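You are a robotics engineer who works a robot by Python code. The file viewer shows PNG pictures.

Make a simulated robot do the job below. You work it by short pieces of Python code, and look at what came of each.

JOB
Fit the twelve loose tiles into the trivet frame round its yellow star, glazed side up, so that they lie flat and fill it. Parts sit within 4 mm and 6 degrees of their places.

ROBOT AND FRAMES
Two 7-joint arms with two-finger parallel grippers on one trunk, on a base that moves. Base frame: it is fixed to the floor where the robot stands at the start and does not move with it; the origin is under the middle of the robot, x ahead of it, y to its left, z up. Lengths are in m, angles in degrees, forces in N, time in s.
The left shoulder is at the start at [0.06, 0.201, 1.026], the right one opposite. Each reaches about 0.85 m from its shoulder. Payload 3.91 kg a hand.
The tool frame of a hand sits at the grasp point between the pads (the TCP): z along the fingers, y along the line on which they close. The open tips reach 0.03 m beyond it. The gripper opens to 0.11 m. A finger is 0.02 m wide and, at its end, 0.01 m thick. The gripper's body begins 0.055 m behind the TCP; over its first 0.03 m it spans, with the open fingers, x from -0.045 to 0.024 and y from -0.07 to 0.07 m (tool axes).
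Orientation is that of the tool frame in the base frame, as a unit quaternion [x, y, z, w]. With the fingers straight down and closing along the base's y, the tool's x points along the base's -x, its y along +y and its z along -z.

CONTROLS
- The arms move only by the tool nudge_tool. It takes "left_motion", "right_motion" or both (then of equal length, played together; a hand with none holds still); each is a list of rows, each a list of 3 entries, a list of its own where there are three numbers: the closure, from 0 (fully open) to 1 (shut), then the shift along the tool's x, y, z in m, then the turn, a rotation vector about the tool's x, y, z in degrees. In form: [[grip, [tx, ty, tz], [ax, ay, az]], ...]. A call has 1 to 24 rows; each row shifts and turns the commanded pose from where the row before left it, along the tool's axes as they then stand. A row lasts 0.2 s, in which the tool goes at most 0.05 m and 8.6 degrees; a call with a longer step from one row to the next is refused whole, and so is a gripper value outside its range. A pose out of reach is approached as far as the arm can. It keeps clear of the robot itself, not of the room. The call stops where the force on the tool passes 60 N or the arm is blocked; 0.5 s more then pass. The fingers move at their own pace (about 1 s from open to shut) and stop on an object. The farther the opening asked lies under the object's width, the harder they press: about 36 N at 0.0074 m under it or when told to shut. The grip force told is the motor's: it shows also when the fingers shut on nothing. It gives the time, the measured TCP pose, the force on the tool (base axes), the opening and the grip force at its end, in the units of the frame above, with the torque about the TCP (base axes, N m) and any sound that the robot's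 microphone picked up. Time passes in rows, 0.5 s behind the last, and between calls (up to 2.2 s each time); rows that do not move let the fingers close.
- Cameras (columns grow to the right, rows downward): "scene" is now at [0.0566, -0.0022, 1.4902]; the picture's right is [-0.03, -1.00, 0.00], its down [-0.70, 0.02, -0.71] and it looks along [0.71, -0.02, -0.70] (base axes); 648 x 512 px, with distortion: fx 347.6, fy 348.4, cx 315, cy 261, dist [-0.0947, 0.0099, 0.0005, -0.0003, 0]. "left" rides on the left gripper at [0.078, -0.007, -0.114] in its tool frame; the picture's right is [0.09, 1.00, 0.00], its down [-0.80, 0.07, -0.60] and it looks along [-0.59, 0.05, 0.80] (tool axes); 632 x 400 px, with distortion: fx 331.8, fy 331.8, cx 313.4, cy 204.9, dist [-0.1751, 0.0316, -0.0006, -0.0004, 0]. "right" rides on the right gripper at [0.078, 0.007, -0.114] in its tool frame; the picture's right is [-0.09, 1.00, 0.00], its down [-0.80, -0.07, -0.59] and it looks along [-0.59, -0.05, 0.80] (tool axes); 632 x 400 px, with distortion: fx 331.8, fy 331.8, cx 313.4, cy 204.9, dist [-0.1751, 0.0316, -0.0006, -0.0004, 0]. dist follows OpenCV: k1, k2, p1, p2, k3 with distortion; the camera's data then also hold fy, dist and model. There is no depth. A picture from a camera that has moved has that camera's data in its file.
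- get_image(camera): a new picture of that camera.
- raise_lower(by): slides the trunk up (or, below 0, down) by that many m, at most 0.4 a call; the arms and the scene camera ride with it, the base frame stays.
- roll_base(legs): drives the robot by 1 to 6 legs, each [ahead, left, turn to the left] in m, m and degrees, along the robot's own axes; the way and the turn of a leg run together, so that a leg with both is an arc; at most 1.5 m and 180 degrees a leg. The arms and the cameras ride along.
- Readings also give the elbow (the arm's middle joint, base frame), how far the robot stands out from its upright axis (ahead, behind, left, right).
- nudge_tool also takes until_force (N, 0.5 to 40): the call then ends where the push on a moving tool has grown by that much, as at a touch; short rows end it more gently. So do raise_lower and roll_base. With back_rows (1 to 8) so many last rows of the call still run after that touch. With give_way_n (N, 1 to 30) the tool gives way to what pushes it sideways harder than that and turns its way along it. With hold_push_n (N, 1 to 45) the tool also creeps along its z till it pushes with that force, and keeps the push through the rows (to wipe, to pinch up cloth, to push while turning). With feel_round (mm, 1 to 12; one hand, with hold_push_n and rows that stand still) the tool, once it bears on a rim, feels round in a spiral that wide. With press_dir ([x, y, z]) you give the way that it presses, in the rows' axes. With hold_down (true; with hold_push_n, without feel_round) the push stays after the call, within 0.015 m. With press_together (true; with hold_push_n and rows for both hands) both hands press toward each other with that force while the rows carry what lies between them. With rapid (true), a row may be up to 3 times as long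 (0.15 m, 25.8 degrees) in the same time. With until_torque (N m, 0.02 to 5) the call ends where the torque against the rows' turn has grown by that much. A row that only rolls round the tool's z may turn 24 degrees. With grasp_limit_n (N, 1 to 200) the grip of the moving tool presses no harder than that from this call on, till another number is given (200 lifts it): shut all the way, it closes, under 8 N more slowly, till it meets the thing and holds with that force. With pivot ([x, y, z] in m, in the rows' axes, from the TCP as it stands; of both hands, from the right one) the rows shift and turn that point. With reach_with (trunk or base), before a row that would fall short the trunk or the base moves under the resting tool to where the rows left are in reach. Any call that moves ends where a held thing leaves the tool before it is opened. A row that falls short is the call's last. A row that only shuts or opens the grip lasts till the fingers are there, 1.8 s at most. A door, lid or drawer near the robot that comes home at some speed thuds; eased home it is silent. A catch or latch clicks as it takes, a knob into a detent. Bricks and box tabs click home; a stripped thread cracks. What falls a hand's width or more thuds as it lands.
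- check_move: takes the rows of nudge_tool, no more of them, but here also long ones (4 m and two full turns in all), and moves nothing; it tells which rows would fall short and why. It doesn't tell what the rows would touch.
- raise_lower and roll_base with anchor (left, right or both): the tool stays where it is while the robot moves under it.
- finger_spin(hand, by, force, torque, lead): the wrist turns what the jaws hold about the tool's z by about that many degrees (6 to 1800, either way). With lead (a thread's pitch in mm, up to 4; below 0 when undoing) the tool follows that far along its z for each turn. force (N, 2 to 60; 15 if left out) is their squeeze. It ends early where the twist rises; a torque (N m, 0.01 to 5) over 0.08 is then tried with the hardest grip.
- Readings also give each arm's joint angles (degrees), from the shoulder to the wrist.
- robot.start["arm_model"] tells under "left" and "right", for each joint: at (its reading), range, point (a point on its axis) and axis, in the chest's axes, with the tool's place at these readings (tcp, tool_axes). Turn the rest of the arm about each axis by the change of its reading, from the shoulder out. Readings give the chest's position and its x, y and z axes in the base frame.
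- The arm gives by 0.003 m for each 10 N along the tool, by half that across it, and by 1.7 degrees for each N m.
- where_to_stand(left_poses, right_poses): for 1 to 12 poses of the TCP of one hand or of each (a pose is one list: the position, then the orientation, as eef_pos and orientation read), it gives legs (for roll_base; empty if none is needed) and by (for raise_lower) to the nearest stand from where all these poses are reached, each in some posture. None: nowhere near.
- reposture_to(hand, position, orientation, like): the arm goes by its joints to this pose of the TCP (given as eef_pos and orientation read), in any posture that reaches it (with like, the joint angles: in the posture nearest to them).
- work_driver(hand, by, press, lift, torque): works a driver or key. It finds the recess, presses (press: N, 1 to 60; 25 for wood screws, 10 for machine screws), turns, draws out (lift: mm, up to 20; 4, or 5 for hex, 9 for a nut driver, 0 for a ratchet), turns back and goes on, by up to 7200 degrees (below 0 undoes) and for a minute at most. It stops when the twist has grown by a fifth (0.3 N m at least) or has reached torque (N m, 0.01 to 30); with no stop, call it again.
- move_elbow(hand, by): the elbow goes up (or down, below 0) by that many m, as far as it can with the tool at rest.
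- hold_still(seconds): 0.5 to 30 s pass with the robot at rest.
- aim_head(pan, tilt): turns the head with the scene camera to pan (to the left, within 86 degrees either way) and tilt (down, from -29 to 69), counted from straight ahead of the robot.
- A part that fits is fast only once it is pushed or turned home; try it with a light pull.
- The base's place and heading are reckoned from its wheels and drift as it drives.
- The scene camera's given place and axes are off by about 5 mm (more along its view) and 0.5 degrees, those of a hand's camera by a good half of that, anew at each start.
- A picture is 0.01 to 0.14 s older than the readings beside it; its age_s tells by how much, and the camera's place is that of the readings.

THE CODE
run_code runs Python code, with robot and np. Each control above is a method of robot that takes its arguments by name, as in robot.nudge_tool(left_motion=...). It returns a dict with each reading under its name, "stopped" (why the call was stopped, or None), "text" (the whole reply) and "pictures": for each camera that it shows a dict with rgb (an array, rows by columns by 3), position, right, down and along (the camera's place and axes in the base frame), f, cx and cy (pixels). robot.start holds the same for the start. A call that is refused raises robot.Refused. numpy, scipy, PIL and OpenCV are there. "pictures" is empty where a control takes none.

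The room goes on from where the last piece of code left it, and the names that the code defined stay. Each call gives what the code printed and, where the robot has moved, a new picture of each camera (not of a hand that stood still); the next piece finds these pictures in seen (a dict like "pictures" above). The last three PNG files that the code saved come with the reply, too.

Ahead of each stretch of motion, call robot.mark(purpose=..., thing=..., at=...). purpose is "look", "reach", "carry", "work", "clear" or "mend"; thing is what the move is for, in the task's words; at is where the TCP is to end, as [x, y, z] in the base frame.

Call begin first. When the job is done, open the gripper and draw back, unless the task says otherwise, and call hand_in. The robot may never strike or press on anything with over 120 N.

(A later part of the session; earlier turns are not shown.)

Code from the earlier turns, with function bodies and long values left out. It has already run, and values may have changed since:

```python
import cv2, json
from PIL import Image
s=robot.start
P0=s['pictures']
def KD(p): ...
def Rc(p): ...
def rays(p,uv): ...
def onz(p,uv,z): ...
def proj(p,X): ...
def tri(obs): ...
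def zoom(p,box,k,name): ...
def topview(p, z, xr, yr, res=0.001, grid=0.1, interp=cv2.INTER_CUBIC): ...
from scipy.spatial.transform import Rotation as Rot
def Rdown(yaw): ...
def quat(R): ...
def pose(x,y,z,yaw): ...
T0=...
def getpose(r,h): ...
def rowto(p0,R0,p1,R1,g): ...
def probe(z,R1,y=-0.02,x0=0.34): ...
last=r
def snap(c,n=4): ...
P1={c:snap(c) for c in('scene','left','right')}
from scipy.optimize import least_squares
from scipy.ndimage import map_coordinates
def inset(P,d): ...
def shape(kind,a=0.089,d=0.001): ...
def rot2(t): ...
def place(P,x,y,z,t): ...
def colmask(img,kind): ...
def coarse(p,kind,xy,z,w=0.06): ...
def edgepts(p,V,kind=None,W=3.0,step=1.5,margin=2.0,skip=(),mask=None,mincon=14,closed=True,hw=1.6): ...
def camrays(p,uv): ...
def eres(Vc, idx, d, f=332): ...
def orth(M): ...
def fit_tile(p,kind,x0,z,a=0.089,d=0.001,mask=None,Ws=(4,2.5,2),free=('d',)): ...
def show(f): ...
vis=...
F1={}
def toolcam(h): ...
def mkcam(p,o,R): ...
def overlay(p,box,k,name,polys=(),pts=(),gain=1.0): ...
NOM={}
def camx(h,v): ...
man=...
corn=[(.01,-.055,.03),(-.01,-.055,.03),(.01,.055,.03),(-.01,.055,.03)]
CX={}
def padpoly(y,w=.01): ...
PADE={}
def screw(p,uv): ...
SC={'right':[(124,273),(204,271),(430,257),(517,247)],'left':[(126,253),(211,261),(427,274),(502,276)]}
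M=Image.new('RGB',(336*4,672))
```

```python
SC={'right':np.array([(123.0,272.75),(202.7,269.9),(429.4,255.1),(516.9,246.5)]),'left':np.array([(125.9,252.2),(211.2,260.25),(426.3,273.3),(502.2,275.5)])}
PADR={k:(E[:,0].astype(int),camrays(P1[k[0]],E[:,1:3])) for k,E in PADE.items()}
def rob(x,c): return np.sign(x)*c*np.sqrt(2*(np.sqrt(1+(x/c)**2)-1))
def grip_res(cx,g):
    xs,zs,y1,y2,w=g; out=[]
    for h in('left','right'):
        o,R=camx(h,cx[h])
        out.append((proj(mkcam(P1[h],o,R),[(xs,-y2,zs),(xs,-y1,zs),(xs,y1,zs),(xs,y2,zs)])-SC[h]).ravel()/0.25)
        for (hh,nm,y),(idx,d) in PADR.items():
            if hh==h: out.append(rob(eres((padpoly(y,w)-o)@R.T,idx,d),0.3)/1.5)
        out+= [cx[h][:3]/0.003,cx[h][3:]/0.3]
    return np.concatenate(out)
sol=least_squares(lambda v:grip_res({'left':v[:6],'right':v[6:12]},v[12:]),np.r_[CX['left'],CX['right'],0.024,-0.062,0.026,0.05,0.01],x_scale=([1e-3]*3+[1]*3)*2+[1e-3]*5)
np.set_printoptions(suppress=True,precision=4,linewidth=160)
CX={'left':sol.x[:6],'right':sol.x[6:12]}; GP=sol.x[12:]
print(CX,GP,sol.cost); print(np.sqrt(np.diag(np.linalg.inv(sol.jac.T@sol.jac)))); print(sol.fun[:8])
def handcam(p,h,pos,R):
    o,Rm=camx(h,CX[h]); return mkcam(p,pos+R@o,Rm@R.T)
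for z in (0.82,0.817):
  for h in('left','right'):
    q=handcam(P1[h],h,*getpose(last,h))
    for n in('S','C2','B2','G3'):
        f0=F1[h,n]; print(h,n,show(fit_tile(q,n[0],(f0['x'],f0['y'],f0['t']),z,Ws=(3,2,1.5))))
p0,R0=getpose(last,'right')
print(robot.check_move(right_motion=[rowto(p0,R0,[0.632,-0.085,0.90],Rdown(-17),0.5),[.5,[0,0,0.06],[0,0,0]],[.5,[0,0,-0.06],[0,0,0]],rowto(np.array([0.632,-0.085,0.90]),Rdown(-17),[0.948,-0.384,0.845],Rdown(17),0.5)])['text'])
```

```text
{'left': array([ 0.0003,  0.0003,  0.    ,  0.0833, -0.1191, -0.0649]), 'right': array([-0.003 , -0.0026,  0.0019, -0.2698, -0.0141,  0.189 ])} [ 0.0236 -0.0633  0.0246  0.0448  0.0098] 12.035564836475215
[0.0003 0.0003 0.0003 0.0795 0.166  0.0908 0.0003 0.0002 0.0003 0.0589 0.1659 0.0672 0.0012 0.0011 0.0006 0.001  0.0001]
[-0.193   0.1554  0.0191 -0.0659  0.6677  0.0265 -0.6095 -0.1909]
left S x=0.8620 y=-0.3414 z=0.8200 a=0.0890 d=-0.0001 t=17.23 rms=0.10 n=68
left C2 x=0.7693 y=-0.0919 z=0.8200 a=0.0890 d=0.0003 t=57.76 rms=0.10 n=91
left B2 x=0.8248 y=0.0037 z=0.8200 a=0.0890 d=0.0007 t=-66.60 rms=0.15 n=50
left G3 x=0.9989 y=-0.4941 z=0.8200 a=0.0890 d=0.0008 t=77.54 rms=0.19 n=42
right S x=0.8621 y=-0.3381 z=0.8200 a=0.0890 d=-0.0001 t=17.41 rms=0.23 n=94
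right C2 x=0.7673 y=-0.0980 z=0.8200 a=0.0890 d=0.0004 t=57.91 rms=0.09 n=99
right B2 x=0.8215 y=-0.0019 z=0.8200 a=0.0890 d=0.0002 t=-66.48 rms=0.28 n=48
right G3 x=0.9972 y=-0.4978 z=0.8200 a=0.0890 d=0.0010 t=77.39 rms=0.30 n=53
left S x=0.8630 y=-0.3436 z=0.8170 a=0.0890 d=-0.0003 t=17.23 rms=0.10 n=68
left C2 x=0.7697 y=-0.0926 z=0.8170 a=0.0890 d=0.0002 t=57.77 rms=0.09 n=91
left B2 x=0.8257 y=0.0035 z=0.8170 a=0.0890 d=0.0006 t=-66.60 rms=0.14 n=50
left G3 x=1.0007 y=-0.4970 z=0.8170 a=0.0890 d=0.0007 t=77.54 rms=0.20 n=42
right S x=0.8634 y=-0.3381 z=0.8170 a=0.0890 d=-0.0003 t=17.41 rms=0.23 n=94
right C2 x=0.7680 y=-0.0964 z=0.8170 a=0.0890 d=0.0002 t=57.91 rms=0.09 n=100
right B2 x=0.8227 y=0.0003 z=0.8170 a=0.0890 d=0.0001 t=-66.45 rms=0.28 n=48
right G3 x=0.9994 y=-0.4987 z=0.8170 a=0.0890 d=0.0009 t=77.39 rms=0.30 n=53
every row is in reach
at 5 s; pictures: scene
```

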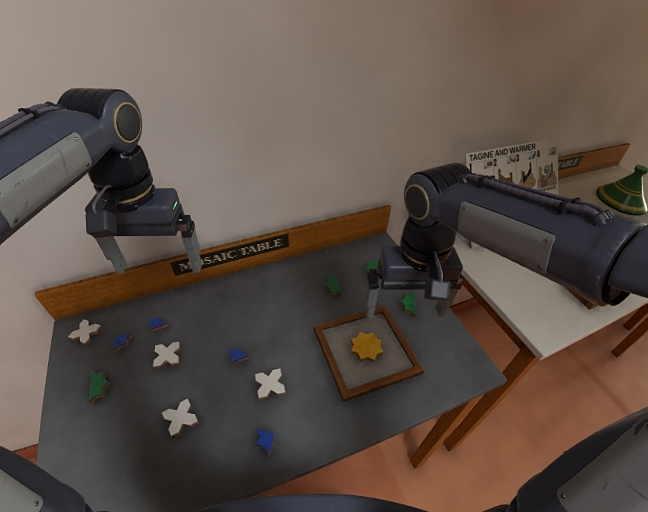

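```python
CMD={h:getpose(last,h) for h in('left','right')}; GR={'left':0.,'right':0.}
LOG=[]
def yawof(R): return np.degrees(np.arctan2(-R[0,1],R[1,1]))
def g_of(w): return float(np.clip(1-w/0.11,0,1))
def mkrows(h,pts,R1=None,g=None,v=0.04,w=7.5,gwin=(0,0.5),rwin=(0,1),nmin=1,blend=0.025):
    p0,R0=CMD[h]; R1=R0 if R1 is None else R1; g0=GR[h]; g=g0 if g is None else g
    W=[p0]+[np.array(q,float) for q in pts]; D=[W[0]]
    for i in range(1,len(W)-1):
        a,b=W[i-1]-W[i],W[i+1]-W[i]; la,lb=np.linalg.norm(a),np.linalg.norm(b)
        A=W[i]+a*min(.5,(blend if la<.08 else 2*blend)/la); B=W[i]+b*min(.5,(blend if lb<.08 else 2*blend)/lb)
        D+=[(1-t)**2*A+2*t*(1-t)*W[i]+t*t*B for t in np.linspace(0,1,12)]
    D=np.array(D+[W[-1]]); S=np.r_[0,np.cumsum(np.linalg.norm(np.diff(D,axis=0),axis=1)+1e-9)]
    rv=Rot.from_matrix(R0.T@R1).as_rotvec()
    for n in range(nmin,60):
        t=(np.arange(n)+.5); sp=np.minimum(1,np.minimum(t,n-t)/2.5+.1); u=np.cumsum(sp)/sp.sum()
        ur=np.clip((u-rwin[0])/(rwin[1]-rwin[0]),0,1)
        if np.diff(np.r_[0,u]).max()*S[-1]<=v and np.diff(np.r_[0,ur]).max()*np.degrees(np.linalg.norm(rv))<=w: break
    rows=[];p,R=p0,R0
    for a,b in zip(u,ur):
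        q=np.array([np.interp(a*S[-1],S,D[:,k]) for k in range(3)]); Q=R0@Rot.from_rotvec(rv*b).as_matrix()
        rows.append(rowto(p,R,q,Q,g0+(g-g0)*np.clip((a-gwin[0])/(gwin[1]-gwin[0]),0,1))); p,R=q,Q
    return rows,(p,R),g
def brief(r,h):
    p,R=getpose(r,h); dv=Rot.from_matrix(R@CMD[h][1].T).as_rotvec(degrees=True)
    print('t',r['time'],h,'pos',p,'yaw %.2f'%yawof(R),'err mm',((p-CMD[h][0])*1000).round(1),'deg',dv.round(2),'F',r[h+'_wrist_force'],'T',r[h+'_ft_torque'],'open',r[h+'_opening'],'gf',r[h+'_grasp_force'],'q',r[h+'_joint angles'],'chest z',r['chest position'][2],'stopped',r['stopped'],{k:v for k,v in r.items() if k not in s and k!='pictures'})
def run(h,rows,end,g,**kw):
    global last
    r=robot.nudge_tool(**{h+'_motion':rows},**kw); CMD[h]=end; GR[h]=g; last=r
    LOG.append((h,end,{k:v for k,v in r.items() if k!='pictures'})); brief(r,h); return r
def go(h,pts,R1=None,g=None,check=True,kw={},**o):
    rows,end,g=mkrows(h,pts,R1,g,**o)
    assert len(rows)<=24,len(rows)
    if check:
        t=robot.check_move(**{h+'_motion':rows})['text']; assert 'every row' in t,t
    return run(h,rows,end,g,**kw)
PICS=[]; STAND='A'
def look(h,tag,n=4):
    p=snap(h,n); p['tcp']=getpose(last,h); p['cmd']=CMD[h]; p['open']=last[h+'_opening']; p['tag']=tag; p['stand']=STAND; p['h']=h
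    p['given']=(np.array(p['position']),orth(Rc(p))); p['q']=last[h+'_joint angles']
    PICS.append(p); return handcam(p,h,*p['tcp'])
robot.mark(purpose='reach',thing='blue corner tile',at=[0.630,-0.088,0.84])
r=go('right',[(0.630,-0.088,0.93),(0.630,-0.088,0.875)],Rdown(-17.4),g_of(0.05))
q=look('right','B1 pre')
x0,sc=coarse(q,'B',(0.635,-0.09),0.815); f=fit_tile(q,'B',x0,0.815,a=0.09); print(sc,show(f))
overlay(q,(230,50,410,190),8,'a.png',[],[f['E'][:,1:3]])
```

```text
t 8.1 right pos [ 0.6292 -0.0888  0.8763] yaw -17.36 err mm [-0.8 -0.8  1.3] deg [0.13 0.1  0.04] F [0.8, -0.3, 0.0] T [0.03, 0.01, 0.02] open 0.0502 gf 0.0 q [-47.8, 62.6, -1.5, 107.5, -27.3, 27.3, 89.9] chest z 1.136 stopped None {"right joints allow a turn about the tool's z of": [160.0, -290.0]}
0.9507908611599297 x=0.6483 y=-0.1138 z=0.8150 a=0.0900 d=0.0007 t=73.44 rms=0.38 n=161
at 8 s; pictures: scene, right, a.png
```

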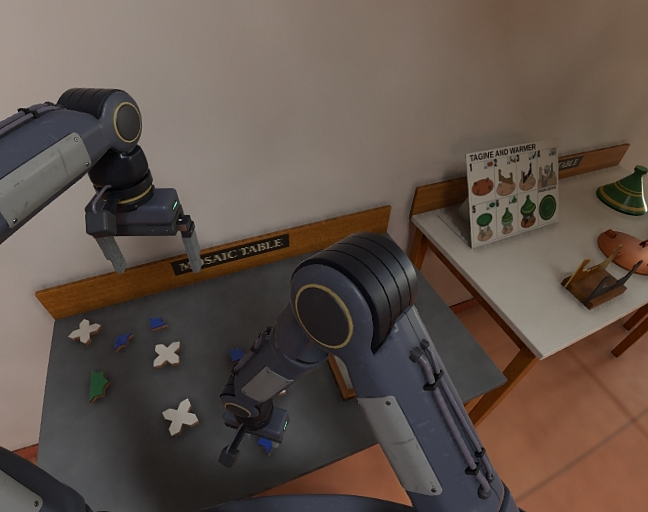

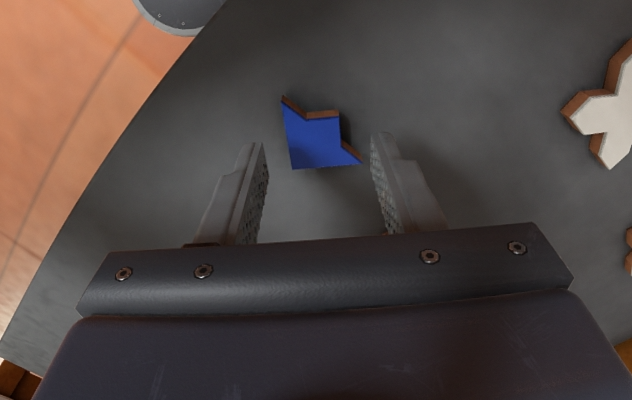

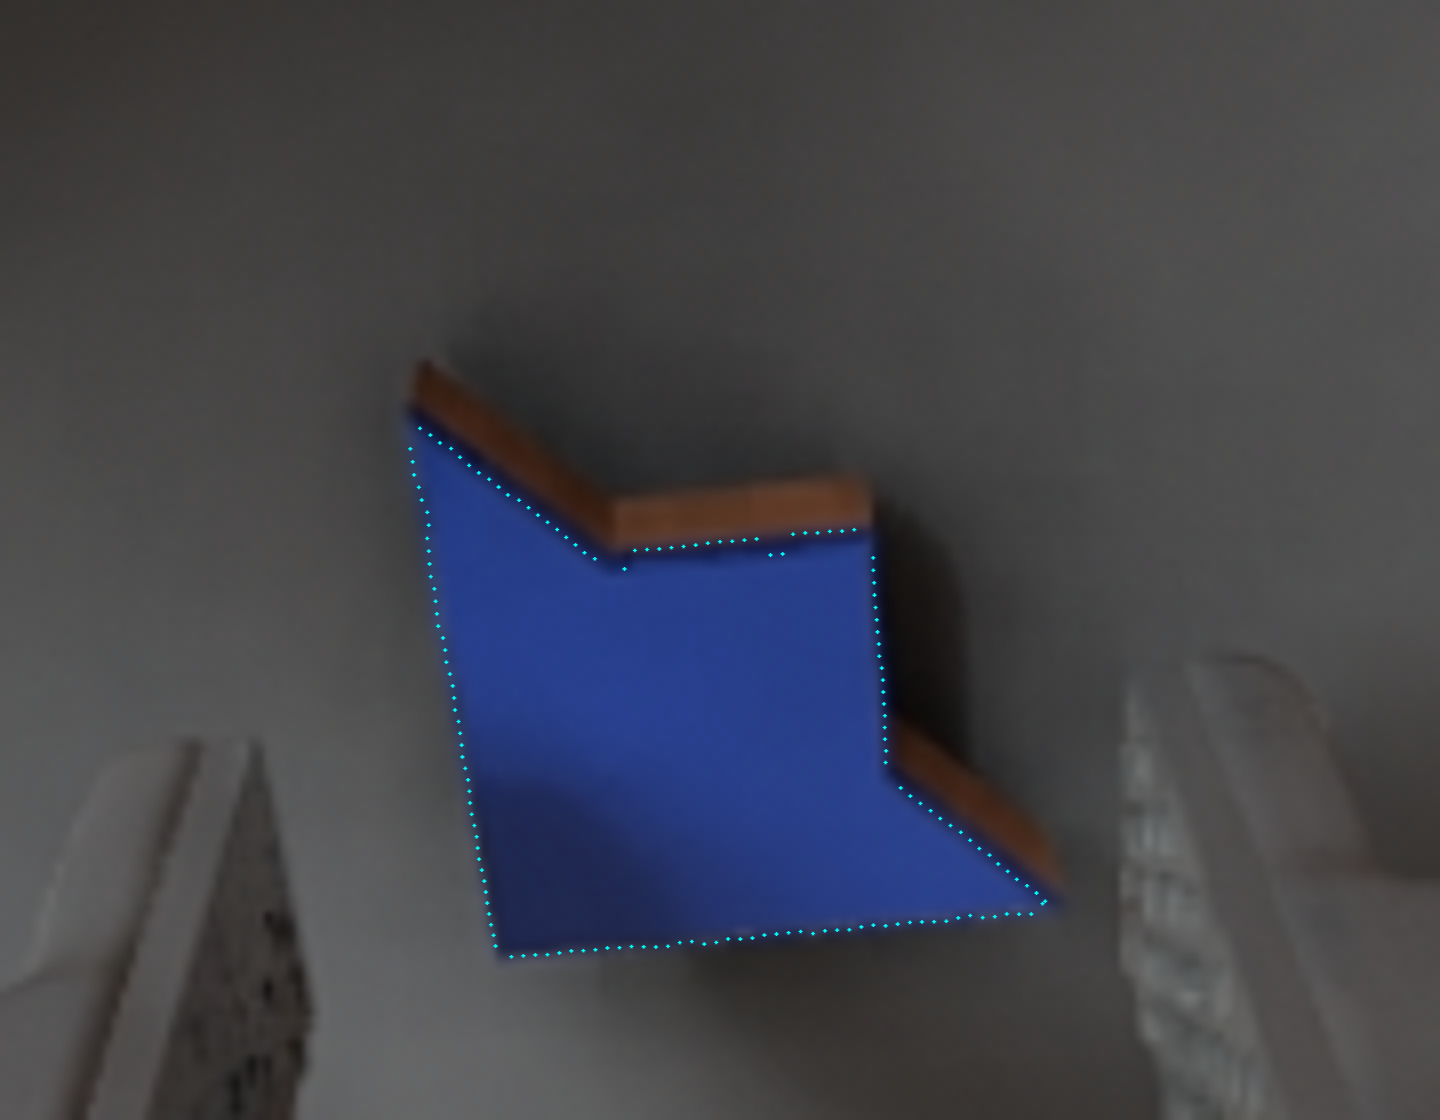

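```python
G=dict(a=0.090,d=0.0007,T=0.013,gl=0.0025,zt=0.802,hf=0.007,hr=0.014,Wi=0.0905,Wo=0.107)
SQ=np.array([(1,-1),(1,1),(-1,1),(-1,-1)],float)
def prisms(kind,G):
    # list of (2D polygon with the material on its left, ztop, zglaze, zbottom); tile z=0 is its top, frame z=0 is the star's top
    if kind=='F':
        zt=-G['T']-G['hf']
        return [(shape('S',G['a'],G['d']),0,-G['gl'],-G['T']),(SQ*G['Wo'],zt+G['hr'],None,zt),(SQ[::-1]*G['Wi'],zt+G['hr'],None,-G['T'])]
    return [(shape(kind,G['a'],G['d']),0,-G['gl'],-G['T'])]
def Rz(t): return Rot.from_euler('z',t,degrees=True).as_matrix()
def inpoly(Q,P):
    x,y=Q[...,0],Q[...,1]; ins=np.zeros(x.shape,bool)
    for (x1,y1),(x2,y2) in zip(P,np.roll(P,-1,0)):
        if y1!=y2: ins^=((y1>y)!=(y2>y))&(x<(x2-x1)*(y-y1)/(y2-y1)+x1)
    return ins
def occluded(X,cam,objs,G):
    occ=np.zeros(len(X),bool)
    for kind,o,R in objs:
        Xl=(X-o)@R; cl=(cam-o)@R; pr=prisms(kind,G)
        sol=[(pr[0][0],None,pr[0][1],pr[0][3])]+([(pr[1][0],pr[2][0],pr[1][1],pr[1][3])] if kind=='F' else [])
        for P,hole,z1,z0 in sol:
            lo=np.maximum(z0,Xl[:,2]+0.0007); ok=lo<z1
            if not ok.any(): continue
            zz=lo[:,None]+(z1-lo)[:,None]*np.linspace(0,1,7)
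            t=(zz-Xl[:,2:3])/(cl[2]-Xl[:,2:3]); Q=Xl[:,None,:2]+t[...,None]*(cl[:2]-Xl[:,None,:2])
            m=inpoly(Q,P)
            if hole is not None: m&=~inpoly(Q,hole)
            occ|=m.any(1)&ok
    return occ
def handmask(p,h,op,dil=3):
    q=mkcam(p,*camx(h,CX[h])); m=np.zeros(p['rgb'].shape[:2],np.uint8)
    for sg in(1,-1):
        for z0,z1,t,w in((0.005,0.0302,0.0108,0.0102),(-0.056,0.007,0.018,0.0112)):
            X=[(x,sg*(op/2+y),z) for x in(-w,w) for y in(0,t) for z in np.linspace(z0,z1,5)]
            cv2.fillConvexPoly(m,cv2.convexHull(np.round(proj(q,X)).astype(np.int32)),1)
    body={'right':[(60,300),(84,268),(96,246),(200,246),(320,240),(440,231),(548,219),(566,240),(584,280),(632,365),(632,400),(20,400)],
          'left':[(56,272),(86,220),(128,222),(135,231),(250,238),(400,249),(530,254),(541,280),(552,315),(596,400),(10,400),(25,360),(68,297)]}[h]
    cv2.fillPoly(m,[np.array(body,np.int32)],1)
    return cv2.dilate(m,cv2.getStructuringElement(cv2.MORPH_ELLIPSE,(2*dil+1,2*dil+1)))>0
def lin(img): x=img/255.; return np.where(x<0.04045,x/12.92,((x+0.055)/1.055)**2.4)
def segs(kind,G):
    out={}
    for k,(P,z1,zg,z0) in enumerate(prisms(kind,G)):
        for i in range(len(P)):
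            for ty,z in(('top',z1),('gl',zg),('bot',z0)):
                if z is not None: out[k,i,ty]=np.array([[*P[i],z],[*P[(i+1)%len(P)],z]])
    return out
def measure(q,obj,objs,mask,W=2.0,hw=1.6):
    kind,o,R=obj; cam=np.array(q['position']); img=q.get('fl'); img=q['rgb'].astype(np.float32) if img is None else img
    L_=lin(img); H,Wd=img.shape[:2]; SG=segs(kind,G); cl=(cam-o)@R; out=[]
    ds=0.2; ss=np.arange(-W-hw-3,W+hw+3+1e-6,ds); k=int(round(hw/ds))
    for key,AB in SG.items():
        pk,i,ty=key; e=AB[1]-AB[0]; nl=np.array([e[1],-e[0],0])/np.linalg.norm(e); facing=(cl-AB[0])@nl>0
        A,B=AB@R.T+o; cc=(np.array([A,B])-cam)@Rc(q).T
        if cc[:,2].min()<0.02: continue
        npx=332*np.linalg.norm(np.cross(cc[0]/np.linalg.norm(cc[0]),cc[1]/np.linalg.norm(cc[1])))
        if npx<6: continue
        ts=np.linspace(2.2/npx,1-2.2/npx,max(3,int(npx/1.2))); X=A+ts[:,None]*(B-A)
        c=(X-cam)@Rc(q).T; u=proj(q,X); ok=((c[:,0]**2+c[:,1]**2)/c[:,2]**2<2.2)&(u[:,0]>5)&(u[:,0]<Wd-6)&(u[:,1]>5)&(u[:,1]<H-6)
        if ok.sum()<3: continue
        X=X[ok];u=u[ok];ts=ts[ok]
        T=proj(q,X+1e-3*(B-A))-u; T/=np.linalg.norm(T,axis=1,keepdims=True); N=np.c_[T[:,1],-T[:,0]]
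        N*=np.sign(((proj(q,X+R@nl*1e-4)-u)*N).sum(1))[:,None]
        hgt=SG[pk,i,'top'][0,2]-SG[pk,i,'bot'][0,2]
        band=((proj(q,X-R[:,2]*hgt)-u)*N).sum(1).mean()
        if ty=='top' and band>0.3: continue
        if ty!='top' and band<(3.0 if pk==0 else 2.0): continue
        mpp=np.linalg.norm(X-cam,axis=1)[:,None]/332
        ok=~occluded(X+R@nl*mpp*2.0,cam,objs,G)&~occluded(X+R@nl*2e-4,cam,objs,G)
        if ty=='top':  # another surface just behind the edge spoils it
            oth=[b for b in objs if b is not obj]
            ok&=~occluded(X+R@nl*mpp*1.2-R[:,2]*0.0012,cam,oth,G)&~occluded(X-R@nl*mpp*2,cam,oth,G)
        if mask is not None: ok&=~mask[np.round(u[:,1]).astype(int),np.round(u[:,0]).astype(int)]
        if ok.sum()<3: continue
        u=u[ok];N=N[ok];ts=ts[ok]
        S=u[:,None,:]+ss[None,:,None]*N[:,None,:]
        prof=np.stack([map_coordinates(L_[...,ch],[S[...,1],S[...,0]],order=1,mode='nearest') for ch in range(3)],-1)
        off=np.full(len(u),np.nan)
        for j,pr in enumerate(prof):
            if ty=='gl':
                gcol=GCOL['S' if kind=='F' else kind]; tc=np.array([.75,.22,.1]); wv=tc-gcol*(tc@gcol)/(gcol@gcol); sig=(pr@wv/np.linalg.norm(wv))[:,None]
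                g=np.zeros(len(ss)); g[4:-4]=(sig[8:]-sig[:-8])[:,0]; thr=0.004
            else:
                sig=pr; sp=np.sqrt(np.maximum(pr,0)); g=np.zeros(len(ss)); g[4:-4]=np.linalg.norm(sp[8:]-sp[:-8],axis=1); thr=0.035
            g[np.abs(ss)>W]=0
            if ty=='bot': g[ss<-band*0.45]=0
            m=int(np.argmax(g))
            if g[m]<thr or abs(ss[m])>W-0.15: continue
            s0=ss[m]
            for it in range(3):
                sl=s0+np.arange(-k,k+1)*ds; pp=np.stack([np.interp(sl,ss,sig[:,ch]) for ch in range(sig.shape[1])],-1)
                dd=pp[:2].mean(0)-pp[-2:].mean(0); al=np.clip((pp-pp[-2:].mean(0))@dd/(dd@dd+1e-12),-.2,1.2); s0+=(al.mean()-.5)*(2*k+1)*ds
            if abs(s0-ss[m])<1: off[j]=s0
        ok=np.isfinite(off)
        if ok.sum()<max(3,0.4*len(off)): continue
        u=u[ok];N=N[ok];ts=ts[ok];off=off[ok]
        I,J=np.triu_indices(len(ts),max(1,len(ts)//3)); sl=np.median((off[J]-off[I])/(ts[J]-ts[I])); rs=off-sl*ts; rs-=np.median(rs)
        good=np.abs(rs)<0.35
        if good.sum()<max(3,0.55*len(ts)): continue
        pf=np.polyfit(ts[good],off[good],1); gi=np.where(good)[0]
        pick=gi[np.round(np.array([.2,.8] if len(gi)<60 else [.12,.5,.88])*(len(gi)-1)).astype(int)]
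        uv=u[pick]+np.polyval(pf,ts[pick])[:,None]*N[pick]
        sg=np.hypot({'top':0.12,'gl':0.2,'bot':0.3}[ty],0.4/np.sqrt(len(gi)))
        out.append(dict(key=key,uv=uv,ray=camrays(q,uv),sg=sg,pts=(u+off[:,None]*N)[good]))
    return out
GCOL={'B':lin(np.array([40,62,140.])),'G':lin(np.array([45,115,65.])),'C':lin(np.array([225,218,205.])),'S':lin(np.array([170,118,28.]))}
def pack(ms):
    return dict(keys=[m['key'] for m in ms for _ in m['ray']],ray=np.concatenate([m['ray'] for m in ms]) if ms else np.zeros((0,3)),sg=np.array([m['sg'] for m in ms for _ in m['ray']]),pts=[m['pts'] for m in ms])
def mres(pk,SG,o,R,co,cR):
    if not pk['keys']: return np.zeros(0)
    AB=np.array([SG[k] for k in pk['keys']]); C=(AB@R.T+o-co)@cR.T; N=np.cross(C[:,0],C[:,1]); N/=np.linalg.norm(N,axis=1,keepdims=True)
    return (N*pk['ray']).sum(1)*332
ob=('B',np.array([f['x'],f['y'],0.815]),Rz(f['t']))
mk=handmask(q,'right',0.0502)
ms=measure(q,ob,[ob],mk,W=3)
pk=pack(ms); rr=mres(pk,segs('B',G),ob[1],ob[2],q['position'],Rc(q))
for kk,v in zip(pk['keys'],rr): print(kk,round(v,2))
overlay(q,(230,50,410,190),8,'a.png',[],pk['pts'])
im=q['rgb'].copy(); im[mk]=im[mk]//2+[0,60,0]; Image.fromarray(im).resize((1264,800)).save('b.png')
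```

```text
(0, 0, 'top') -0.14
(0, 0, 'top') -0.16
(0, 1, 'gl') 0.3
(0, 1, 'gl') 0.5
(0, 1, 'bot') -0.0
(0, 1, 'bot') -0.2
(0, 2, 'top') -0.36
(0, 2, 'top') -0.43
(0, 3, 'gl') 0.24
(0, 3, 'gl') 0.26
(0, 3, 'bot') -0.42
(0, 3, 'bot') -0.34
(0, 4, 'gl') 0.37
(0, 4, 'gl') 0.44
(0, 4, 'bot') -0.01
(0, 4, 'bot') -0.11
(0, 5, 'top') -0.24
(0, 5, 'top') -0.07
at 8 s; pictures: a.png, b.png
```

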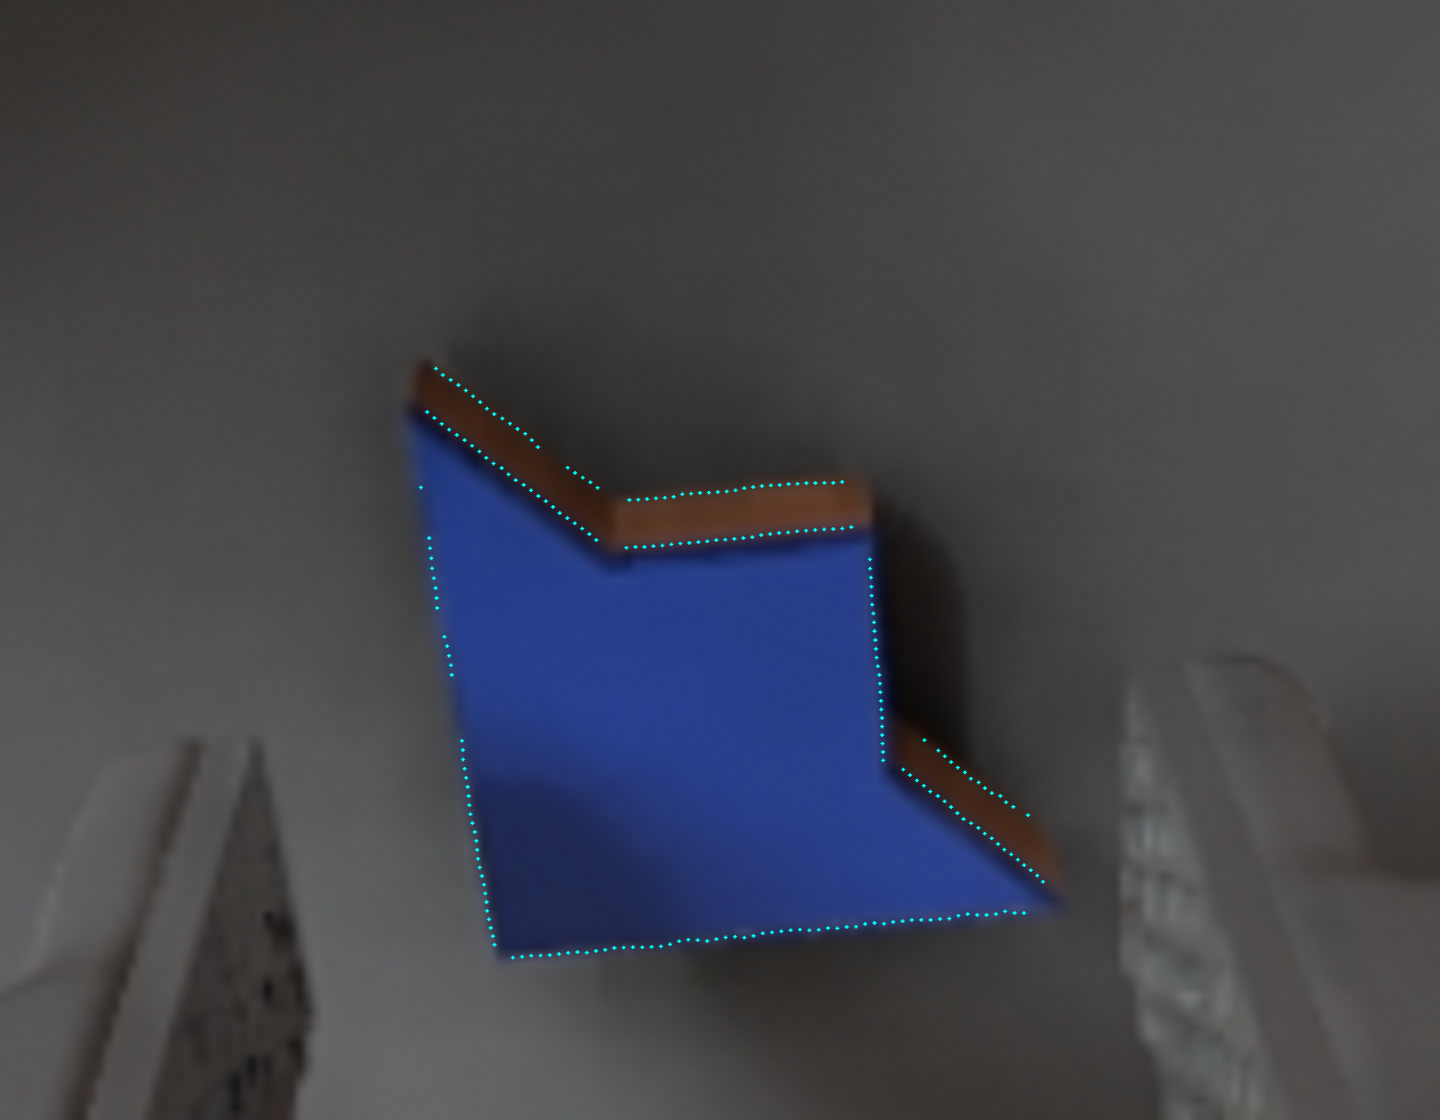

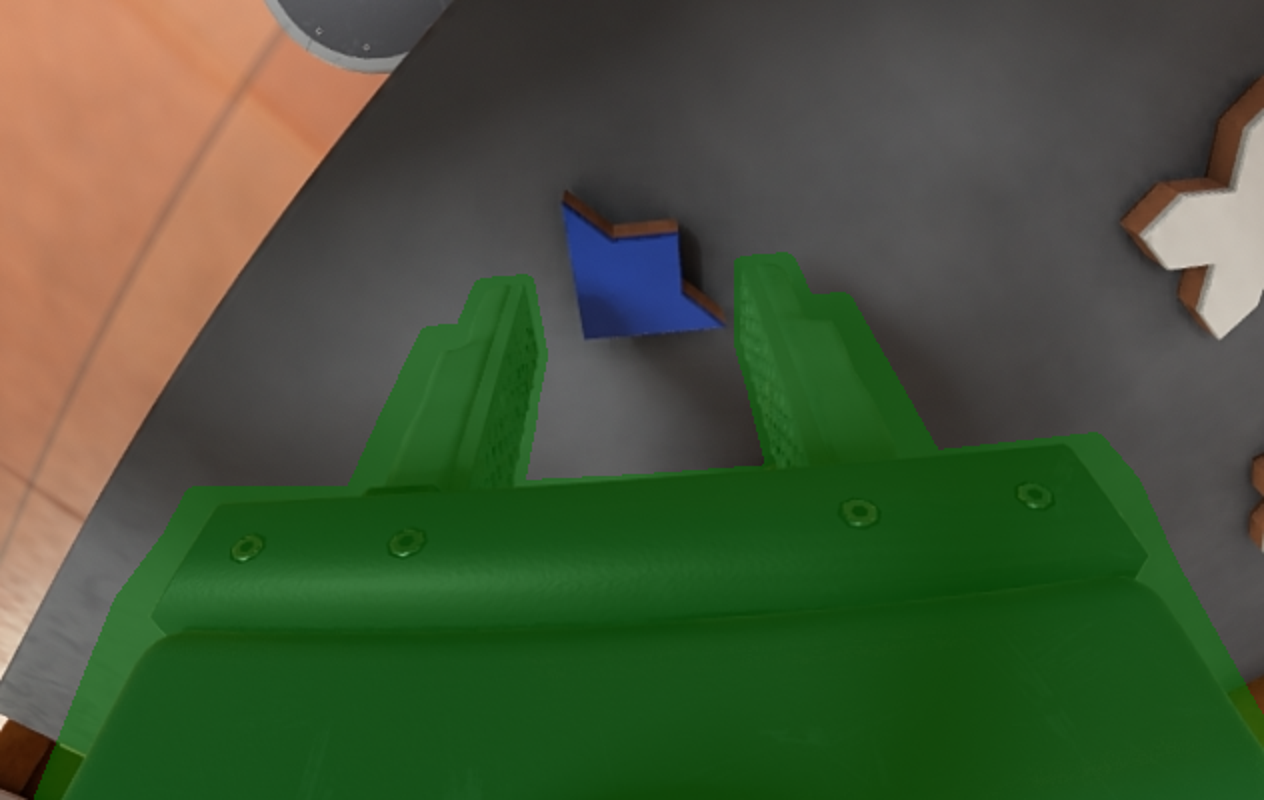

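```python
from scipy.sparse import lil_matrix
CX0=np.r_[CX['left'],CX['right']]; CXL=np.linalg.cholesky(np.linalg.inv(np.linalg.inv(sol.jac.T@sol.jac)[:12,:12]*2)).T
def addpic(p,h,rr,tag,stand):
    p=dict(p); p.update(tcp=getpose(rr,h),cmd=getpose(rr,h),open=rr[h+'_opening'],tag=tag,stand=stand,h=h,given=(np.array(p['position']),orth(Rc(p)))); PICS.insert(0,p)
for h in('left','right'):
    addpic(P0[h],h,s,'start','0')
rA={'left_eef_pos':[0.7605,0.0443,1.2463],'left_orientation':[0.006,1.0,0.0,-0.001],'left_opening':0.1101,'right_eef_pos':[0.7348,-0.3504,1.1593],'right_orientation':[0.005,1.0,0.0,-0.002],'right_opening':0.1098}
for h in('left','right'): addpic(P1[h],h,rA,'standA','A')
OBJ={'F':[0.861,-0.338,17.3],'B1':[f['x'],f['y'],f['t']],'C1':[0.690,0.102,82.],'C4':[0.918,0.425,25.],'G2':[1.080,-0.283,98.6],'G4':[1.135,-0.405,38.]}
for n in('C2','C3','B2','B3','B4','G1','G3'): g_=F1['left',n]; OBJ[n]=[g_['x']+0.002,g_['y'],g_['t']]
OBJ={k:np.array(v) for k,v in OBJ.items()}
SOFF={'A':np.zeros(3),'0':np.zeros(3)}; PIV=np.array([0.86,-0.338,0])
def objpose(n,v=None,G_=None):
    G_=G if G_ is None else G_; v=OBJ[n] if v is None else v
    z=G_['zt']+G_['T']+(G_['hf'] if (n[0]=='F' or '@' in n) else 0)
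    return (n[0],np.array([v[0],v[1],z]),Rz(v[2]))
def meantcp(p):
    o,Rm=NOM[p['h']]; gp,gR=p['given']; R2=gR.T@Rm; p2=gp-R2@o; p1,R1=p['tcp']
    return (p1+p2)/2,orth(R1+R2)
def toworld(pos,R,so): Q=Rz(so[2]); return Q@(pos-PIV)+PIV+[so[0],so[1],0],Q@R
def fromworld(pos,R,so): Q=Rz(so[2]); return Q.T@(pos-PIV-[so[0],so[1],0])+PIV,Q.T@R
def pictcp(p,dl=None,so=None):
    dl=p.get('dl',np.zeros(6)) if dl is None else dl; so=SOFF[p['stand']] if so is None else so
    if 'mt' not in p: p['mt']=meantcp(p)
    pos,R=p['mt']; return toworld(pos+dl[:3],Rot.from_rotvec(dl[3:],degrees=True).as_matrix()@R,so)
def piccam(p): return handcam(p,p['h'],*pictcp(p))
def fitobj(q,ob,others,mask,Ws=(3,2,1.5),free=(0,1,5),sig=(5e-3,5e-3,5e-3,3,3,5)):
    kind,o0,R0=ob; SG=segs(kind,G); v=np.zeros(len(free)); fr=list(free); sg=np.array(sig)[fr]
    def mk(v):
        w=np.zeros(6); w[fr]=v; return (kind,o0+w[:3],Rot.from_rotvec(w[3:],degrees=True).as_matrix()@R0)
    for W in Ws:
        b=mk(v); pk=pack(measure(q,b,[b]+list(others),mask,W=W))
        if len(pk['keys'])<4: return ob,pk,None
        so=least_squares(lambda v:np.r_[rob(mres(pk,SG,*mk(v)[1:],q['position'],Rc(q))/pk['sg'],1.2),v/sg],v,x_scale=sg); v=so.x
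    b=mk(v); pk['res']=mres(pk,SG,*b[1:],q['position'],Rc(q)); pk['sd']=np.sqrt(np.diag(np.linalg.inv(so.jac.T@so.jac))); pk['v']=v
    return b,pk,float(np.sqrt(np.mean(pk['res']**2)))
def observe(p,names,Ws=(5,3,2,1.5),refit=True):
    q=piccam(p); mk=handmask(p,p['h'],p['open']); p['obs']={}; p['names']=names
    allo={n:objpose(n) for n in names}
    ex=[]
    if p.get('held') is not None:
        k,o,R=p['held']; tp,tR=pictcp(p); ex=[(k,tp+tR@o,tR@R)]
    for n in names:
        oth=[b for m,b in allo.items() if m!=n and np.linalg.norm(b[1]-allo[n][1])<0.16]+ex
        if refit: b,pk,rms=fitobj(q,allo[n],oth,mk,Ws)
        else: pk=pack(measure(q,allo[n],[allo[n]]+oth,mk,W=Ws[-1]))
        if len(pk['keys'])>=(8 if refit else 2): p['obs'][n]=pk
GS=dict(a=2e-3,d=5e-4,T=2e-3,gl=1e-3,zt=1e-2,hf=3e-3,hr=3e-3,Wi=3e-3,Wo=3e-3); G0=dict(G)
def bundle(pics=None,verbose=True):
    pics=[p for p in (PICS if pics is None else pics) if p.get('obs')]
    gk=list(GS); on=sorted({n for p in pics for n in p['obs']}); st=[k for k in SOFF if k!='A']
    ng=len(gk); io=ng+12; isd=io+3*len(on); ip=isd+3*len(st)
    x0=np.r_[[G[k] for k in gk],CX['left'],CX['right'],np.concatenate([OBJ[n] for n in on]),np.concatenate([SOFF[k] for k in st]),np.concatenate([p.get('dl',np.zeros(6)) for p in pics])]
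    sc=np.r_[[1e-3]*ng,([1e-3]*3+[.3]*3)*2,[1e-3,1e-3,1]*len(on),[1e-3,1e-3,.3]*len(st),([1e-3]*3+[.3]*3)*len(pics)]
    def blocks(x):
        G_=dict(G); G_.update(zip(gk,x[:ng])); SGs={k:segs(k,G_) for k in 'FBCG'}; out=[]
        cams={'left':camx('left',x[ng:ng+6]),'right':camx('right',x[ng+6:io])}
        out.append(((x[:ng]-[G0[k] for k in gk])/[GS[k] for k in gk],list(range(ng)),None))
        out.append((CXL@(x[ng:io]-CX0),list(range(ng,io)),None))
        OP={n:objpose(n,x[io+3*j:io+3*j+3],G_) for j,n in enumerate(on)}
        out.append(((x[io:ip]-x0[io:ip])/sc[io:ip]/30,'diag',None))
        for i,p in enumerate(pics):
            dl=x[ip+6*i:ip+6*i+6]; dep=list(range(ip+6*i,ip+6*i+6)); out.append((dl/([5e-4]*3+[0.1]*3),dep,None))
            if p['stand']=='A': so=np.zeros(3)
            else: j=st.index(p['stand']); so=x[isd+3*j:isd+3*j+3]; dep=dep+list(range(isd+3*j,isd+3*j+3))
            tp,tR=pictcp(p,dl,so); o,Rm=cams[p['h']]; co=tp+tR@o; cR=Rm@tR.T
            for n,pk in p['obs'].items():
                j=on.index(n); pk['res']=mres(pk,SGs[n[0]],*OP[n][1:],co,cR)
                z=pk['res']/pk['sg']
                out.append((np.sign(z)*np.sqrt(4*np.log1p(z*z/4)),dep+list(range(io))+list(range(io+3*j,io+3*j+3)),(i,n)))
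        return out
    B=blocks(x0); m=sum(len(b[0]) for b in B); Sp=lil_matrix((m,len(x0)),dtype=int); k=0
    for rs,dep,_ in B:
        if dep=='diag':
            for j in range(len(rs)): Sp[k+j,io+j]=1
        else: Sp[k:k+len(rs),dep]=1
        k+=len(rs)
    from scipy.optimize._numdiff import approx_derivative,group_columns
    Sp=Sp.tocsc(); gr=group_columns(Sp); F=lambda y:np.concatenate([b[0] for b in blocks(x0+y*sc)]); y=np.zeros(len(x0)); lam=1e-4
    f0=F(y)
    for it in range(14):
        J=approx_derivative(F,y,method='2-point',abs_step=1e-4,f0=f0,sparsity=(Sp,gr)); H=(J.T@J).toarray(); gv=J.T@f0
        stp=-np.linalg.solve(H+lam*np.eye(len(y)),gv)
        for al in(1,.5,.25,.1,0):
            f1=F(y+al*stp)
            if f1@f1<=f0@f0: break
        y=y+al*stp; done=f0@f0-f1@f1<0.05; f0=f1
        if done: break
    x=x0+y*sc; sd=np.sqrt(np.diag(np.linalg.inv(H)))*sc; blocks(x)
    G.update(zip(gk,x[:ng])); CX['left']=x[ng:ng+6]; CX['right']=x[ng+6:io]
    for j,n in enumerate(on): OBJ[n]=x[io+3*j:io+3*j+3]
    for j,n in enumerate(st): SOFF[n]=x[isd+3*j:isd+3*j+3]
    for i,p in enumerate(pics): p['dl']=x[ip+6*i:ip+6*i+6]
    if verbose:
        print('chi2/n %.2f'%(f0@f0/m),' '.join('%s=%.2f(%.2f)'%(k,1e3*G[k],1e3*sd[i]) for i,k in enumerate(gk)))
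        print('CX',{h:np.r_[CX[h][:3]*1e3,CX[h][3:]].round(2) for h in CX},{k:(v*[1e3,1e3,1]).round(2) for k,v in SOFF.items()})
        for p in pics[-6:]: print(' ',p['h'],p['tag'],np.r_[p['dl'][:3]*1e3,p['dl'][3:]].round(2),{n:(len(k['res']),round(float(np.sqrt(np.mean(k['res']**2))),2)) for n,k in p['obs'].items()})
names={('left','standA'):['F','C2','C3','C4','B2','B3','B4','G1','G3'],('right','standA'):['F','C2','B2','G3','C3'],('left','start'):['F','C1','B1','G3'],('right','start'):['B1','G1','C4'],('right','B1 pre'):['B1','C1']}
for p in PICS: observe(p,names[p['h'],p['tag']],Ws=(7,4,2,1.5) if p['tag']!='standA' else (3,2,1.5))
bundle()
for it in range(2):
    for p in PICS: observe(p,p['names'],Ws=(2-.5*it,),refit=False)
    bundle()
print(OBJ)
def drawobs(p,box,k,name,gain=1.3):
    q=piccam(p); overlay(q,box,k,name,[],[u for pk in p['obs'].values() for u in pk['pts']],gain)
drawobs(PICS[0],(220,15,440,240),5,'a.png'); drawobs(PICS[1],(15,0,190,180),6,'b.png'); drawobs(PICS[3],(0,140,260,310),6,'c.png')
```

```text
chi2/n 0.93 a=89.22(0.28) d=0.65(0.07) T=13.61(0.17) gl=3.00(0.16) zt=799.63(0.75) hf=11.61(0.30) hr=16.23(0.40) Wi=89.15(0.22) Wo=107.21(0.20)
CX {'left': array([ 0.13, -0.02, -0.12,  0.03, -0.01, -0.13]), 'right': array([-3.24, -2.29,  1.86, -0.21,  0.08,  0.27])} {'A': array([0., 0., 0.]), '0': array([ 0.81, -0.42, -0.17])}
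  right standA [-0.05  0.27 -0.52 -0.   -0.08 -0.04] {'F': (35, 0.31), 'C2': (28, 0.38), 'B2': (16, 0.23), 'G3': (20, 0.36), 'C3': (20, 0.29)}
  left standA [-0.17 -0.34  0.53 -0.06 -0.05  0.03] {'F': (39, 0.43), 'C2': (16, 0.07), 'C3': (16, 0.08), 'C4': (22, 0.1), 'B2': (8, 0.22), 'B3': (12, 0.1), 'B4': (14, 0.09), 'G1': (18, 0.15), 'G3': (22, 0.73)}
  right start [ 0.31  0.15  0.1  -0.05  0.07 -0.04] {'B1': (10, 0.41), 'G1': (14, 0.26), 'C4': (10, 0.28)}
  left start [-0.31 -0.15  0.49  0.01  0.1  -0.04] {'F': (30, 0.8), 'C1': (30, 0.48), 'B1': (14, 0.29)}
  right B1 pre [ 0.23  0.08 -0.58 -0.03 -0.02  0.02] {'B1': (18, 0.25), 'C1': (28, 0.24)}
chi2/n 1.03 a=88.74(0.28) d=0.53(0.07) T=13.35(0.17) gl=2.66(0.16) zt=799.79(0.74) hf=12.35(0.28) hr=16.53(0.34) Wi=89.38(0.19) Wo=107.20(0.20)
CX {'left': array([ 0.13, -0.  , -0.11,  0.04, -0.01, -0.13]), 'right': array([-3.22, -2.28,  1.88, -0.2 ,  0.07,  0.27])} {'A': array([0., 0., 0.]), '0': array([ 1.4 , -0.63, -0.11])}
  right standA [-0.1   0.24 -0.5   0.   -0.11 -0.01] {'F': (37, 0.26), 'C2': (28, 0.34), 'B2': (16, 0.24), 'G3': (20, 0.37), 'C3': (20, 0.25)}
  left standA [-0.16 -0.2   0.57 -0.08 -0.05  0.04] {'F': (34, 0.4), 'C2': (16, 0.11), 'C3': (16, 0.09), 'C4': (18, 0.1), 'B2': (8, 0.18), 'B3': (12, 0.09), 'B4': (16, 0.11), 'G1': (20, 0.15), 'G3': (22, 0.71)}
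  right start [ 0.31  0.13  0.2  -0.06  0.06 -0.03] {'B1': (10, 0.73), 'G1': (14, 0.29), 'C4': (10, 0.24)}
  left start [-0.31 -0.13  0.27  0.01  0.11 -0.05] {'F': (36, 0.75), 'C1': (34, 0.65), 'B1': (12, 0.27), 'G3': (2, 0.07)}
  right B1 pre [ 0.27 -0.02 -0.54 -0.05  0.02 -0.02] {'B1': (18, 0.27), 'C1': (30, 0.53)}
chi2/n 0.95 a=88.81(0.28) d=0.53(0.07) T=13.36(0.17) gl=2.71(0.16) zt=799.66(0.74) hf=12.34(0.28) hr=16.55(0.34) Wi=89.42(0.19) Wo=107.22(0.20)
CX {'left': array([ 0.1 ,  0.01, -0.13,  0.04,  0.01, -0.13]), 'right': array([-3.26, -2.29,  1.85, -0.2 ,  0.09,  0.27])} {'A': array([0., 0., 0.]), '0': array([ 1.13, -0.51, -0.14])}
  right standA [-0.14  0.2  -0.46 -0.01 -0.11 -0.02] {'F': (37, 0.27), 'C2': (28, 0.36), 'B2': (16, 0.24), 'G3': (20, 0.36), 'C3': (20, 0.26)}
  left standA [-0.16 -0.2   0.56 -0.08 -0.05  0.04] {'F': (34, 0.42), 'C2': (16, 0.1), 'C3': (16, 0.09), 'C4': (20, 0.12), 'B2': (8, 0.24), 'B3': (12, 0.1), 'B4': (16, 0.11), 'G1': (20, 0.15), 'G3': (22, 0.63)}
  right start [ 0.33  0.15  0.09 -0.05  0.08 -0.04] {'B1': (8, 0.46), 'G1': (14, 0.28), 'C4': (12, 0.22)}
  left start [-0.33 -0.15  0.32  0.01  0.1  -0.04] {'F': (36, 0.72), 'C1': (32, 0.47), 'B1': (14, 0.29), 'G3': (2, 0.05)}
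  right B1 pre [ 0.31  0.01 -0.5  -0.06  0.01  0.  ] {'B1': (18, 0.26), 'C1': (28, 0.26)}
{'F': array([ 0.8598, -0.3388, 17.4235]), 'B1': array([ 0.6488, -0.1141, 73.3587]), 'C1': array([ 0.6882,  0.1045, 78.3493]), 'C4': array([ 0.9199,  0.4296, 25.3805]), 'G2': array([ 1.08 , -0.283, 98.6  ]), 'G4': array([ 1.135, -0.405, 38.   ]), 'C2': array([ 0.7696, -0.0947, 57.8589]), 'C3': array([ 0.8503,  0.1766, 56.0375]), 'B2': array([  0.8254,   0.0024, -66.4314]), 'B3': array([  0.9258,   0.2404, -65.9692]), 'B4': array([   0.901 ,    0.3324, -163.5736]), 'G1': array([  0.7591,   0.3453, -72.2773]), 'G3': array([ 1.0014, -0.5003, 77.4316])}
at 8 s; pictures: a.png, b.png, c.png
```

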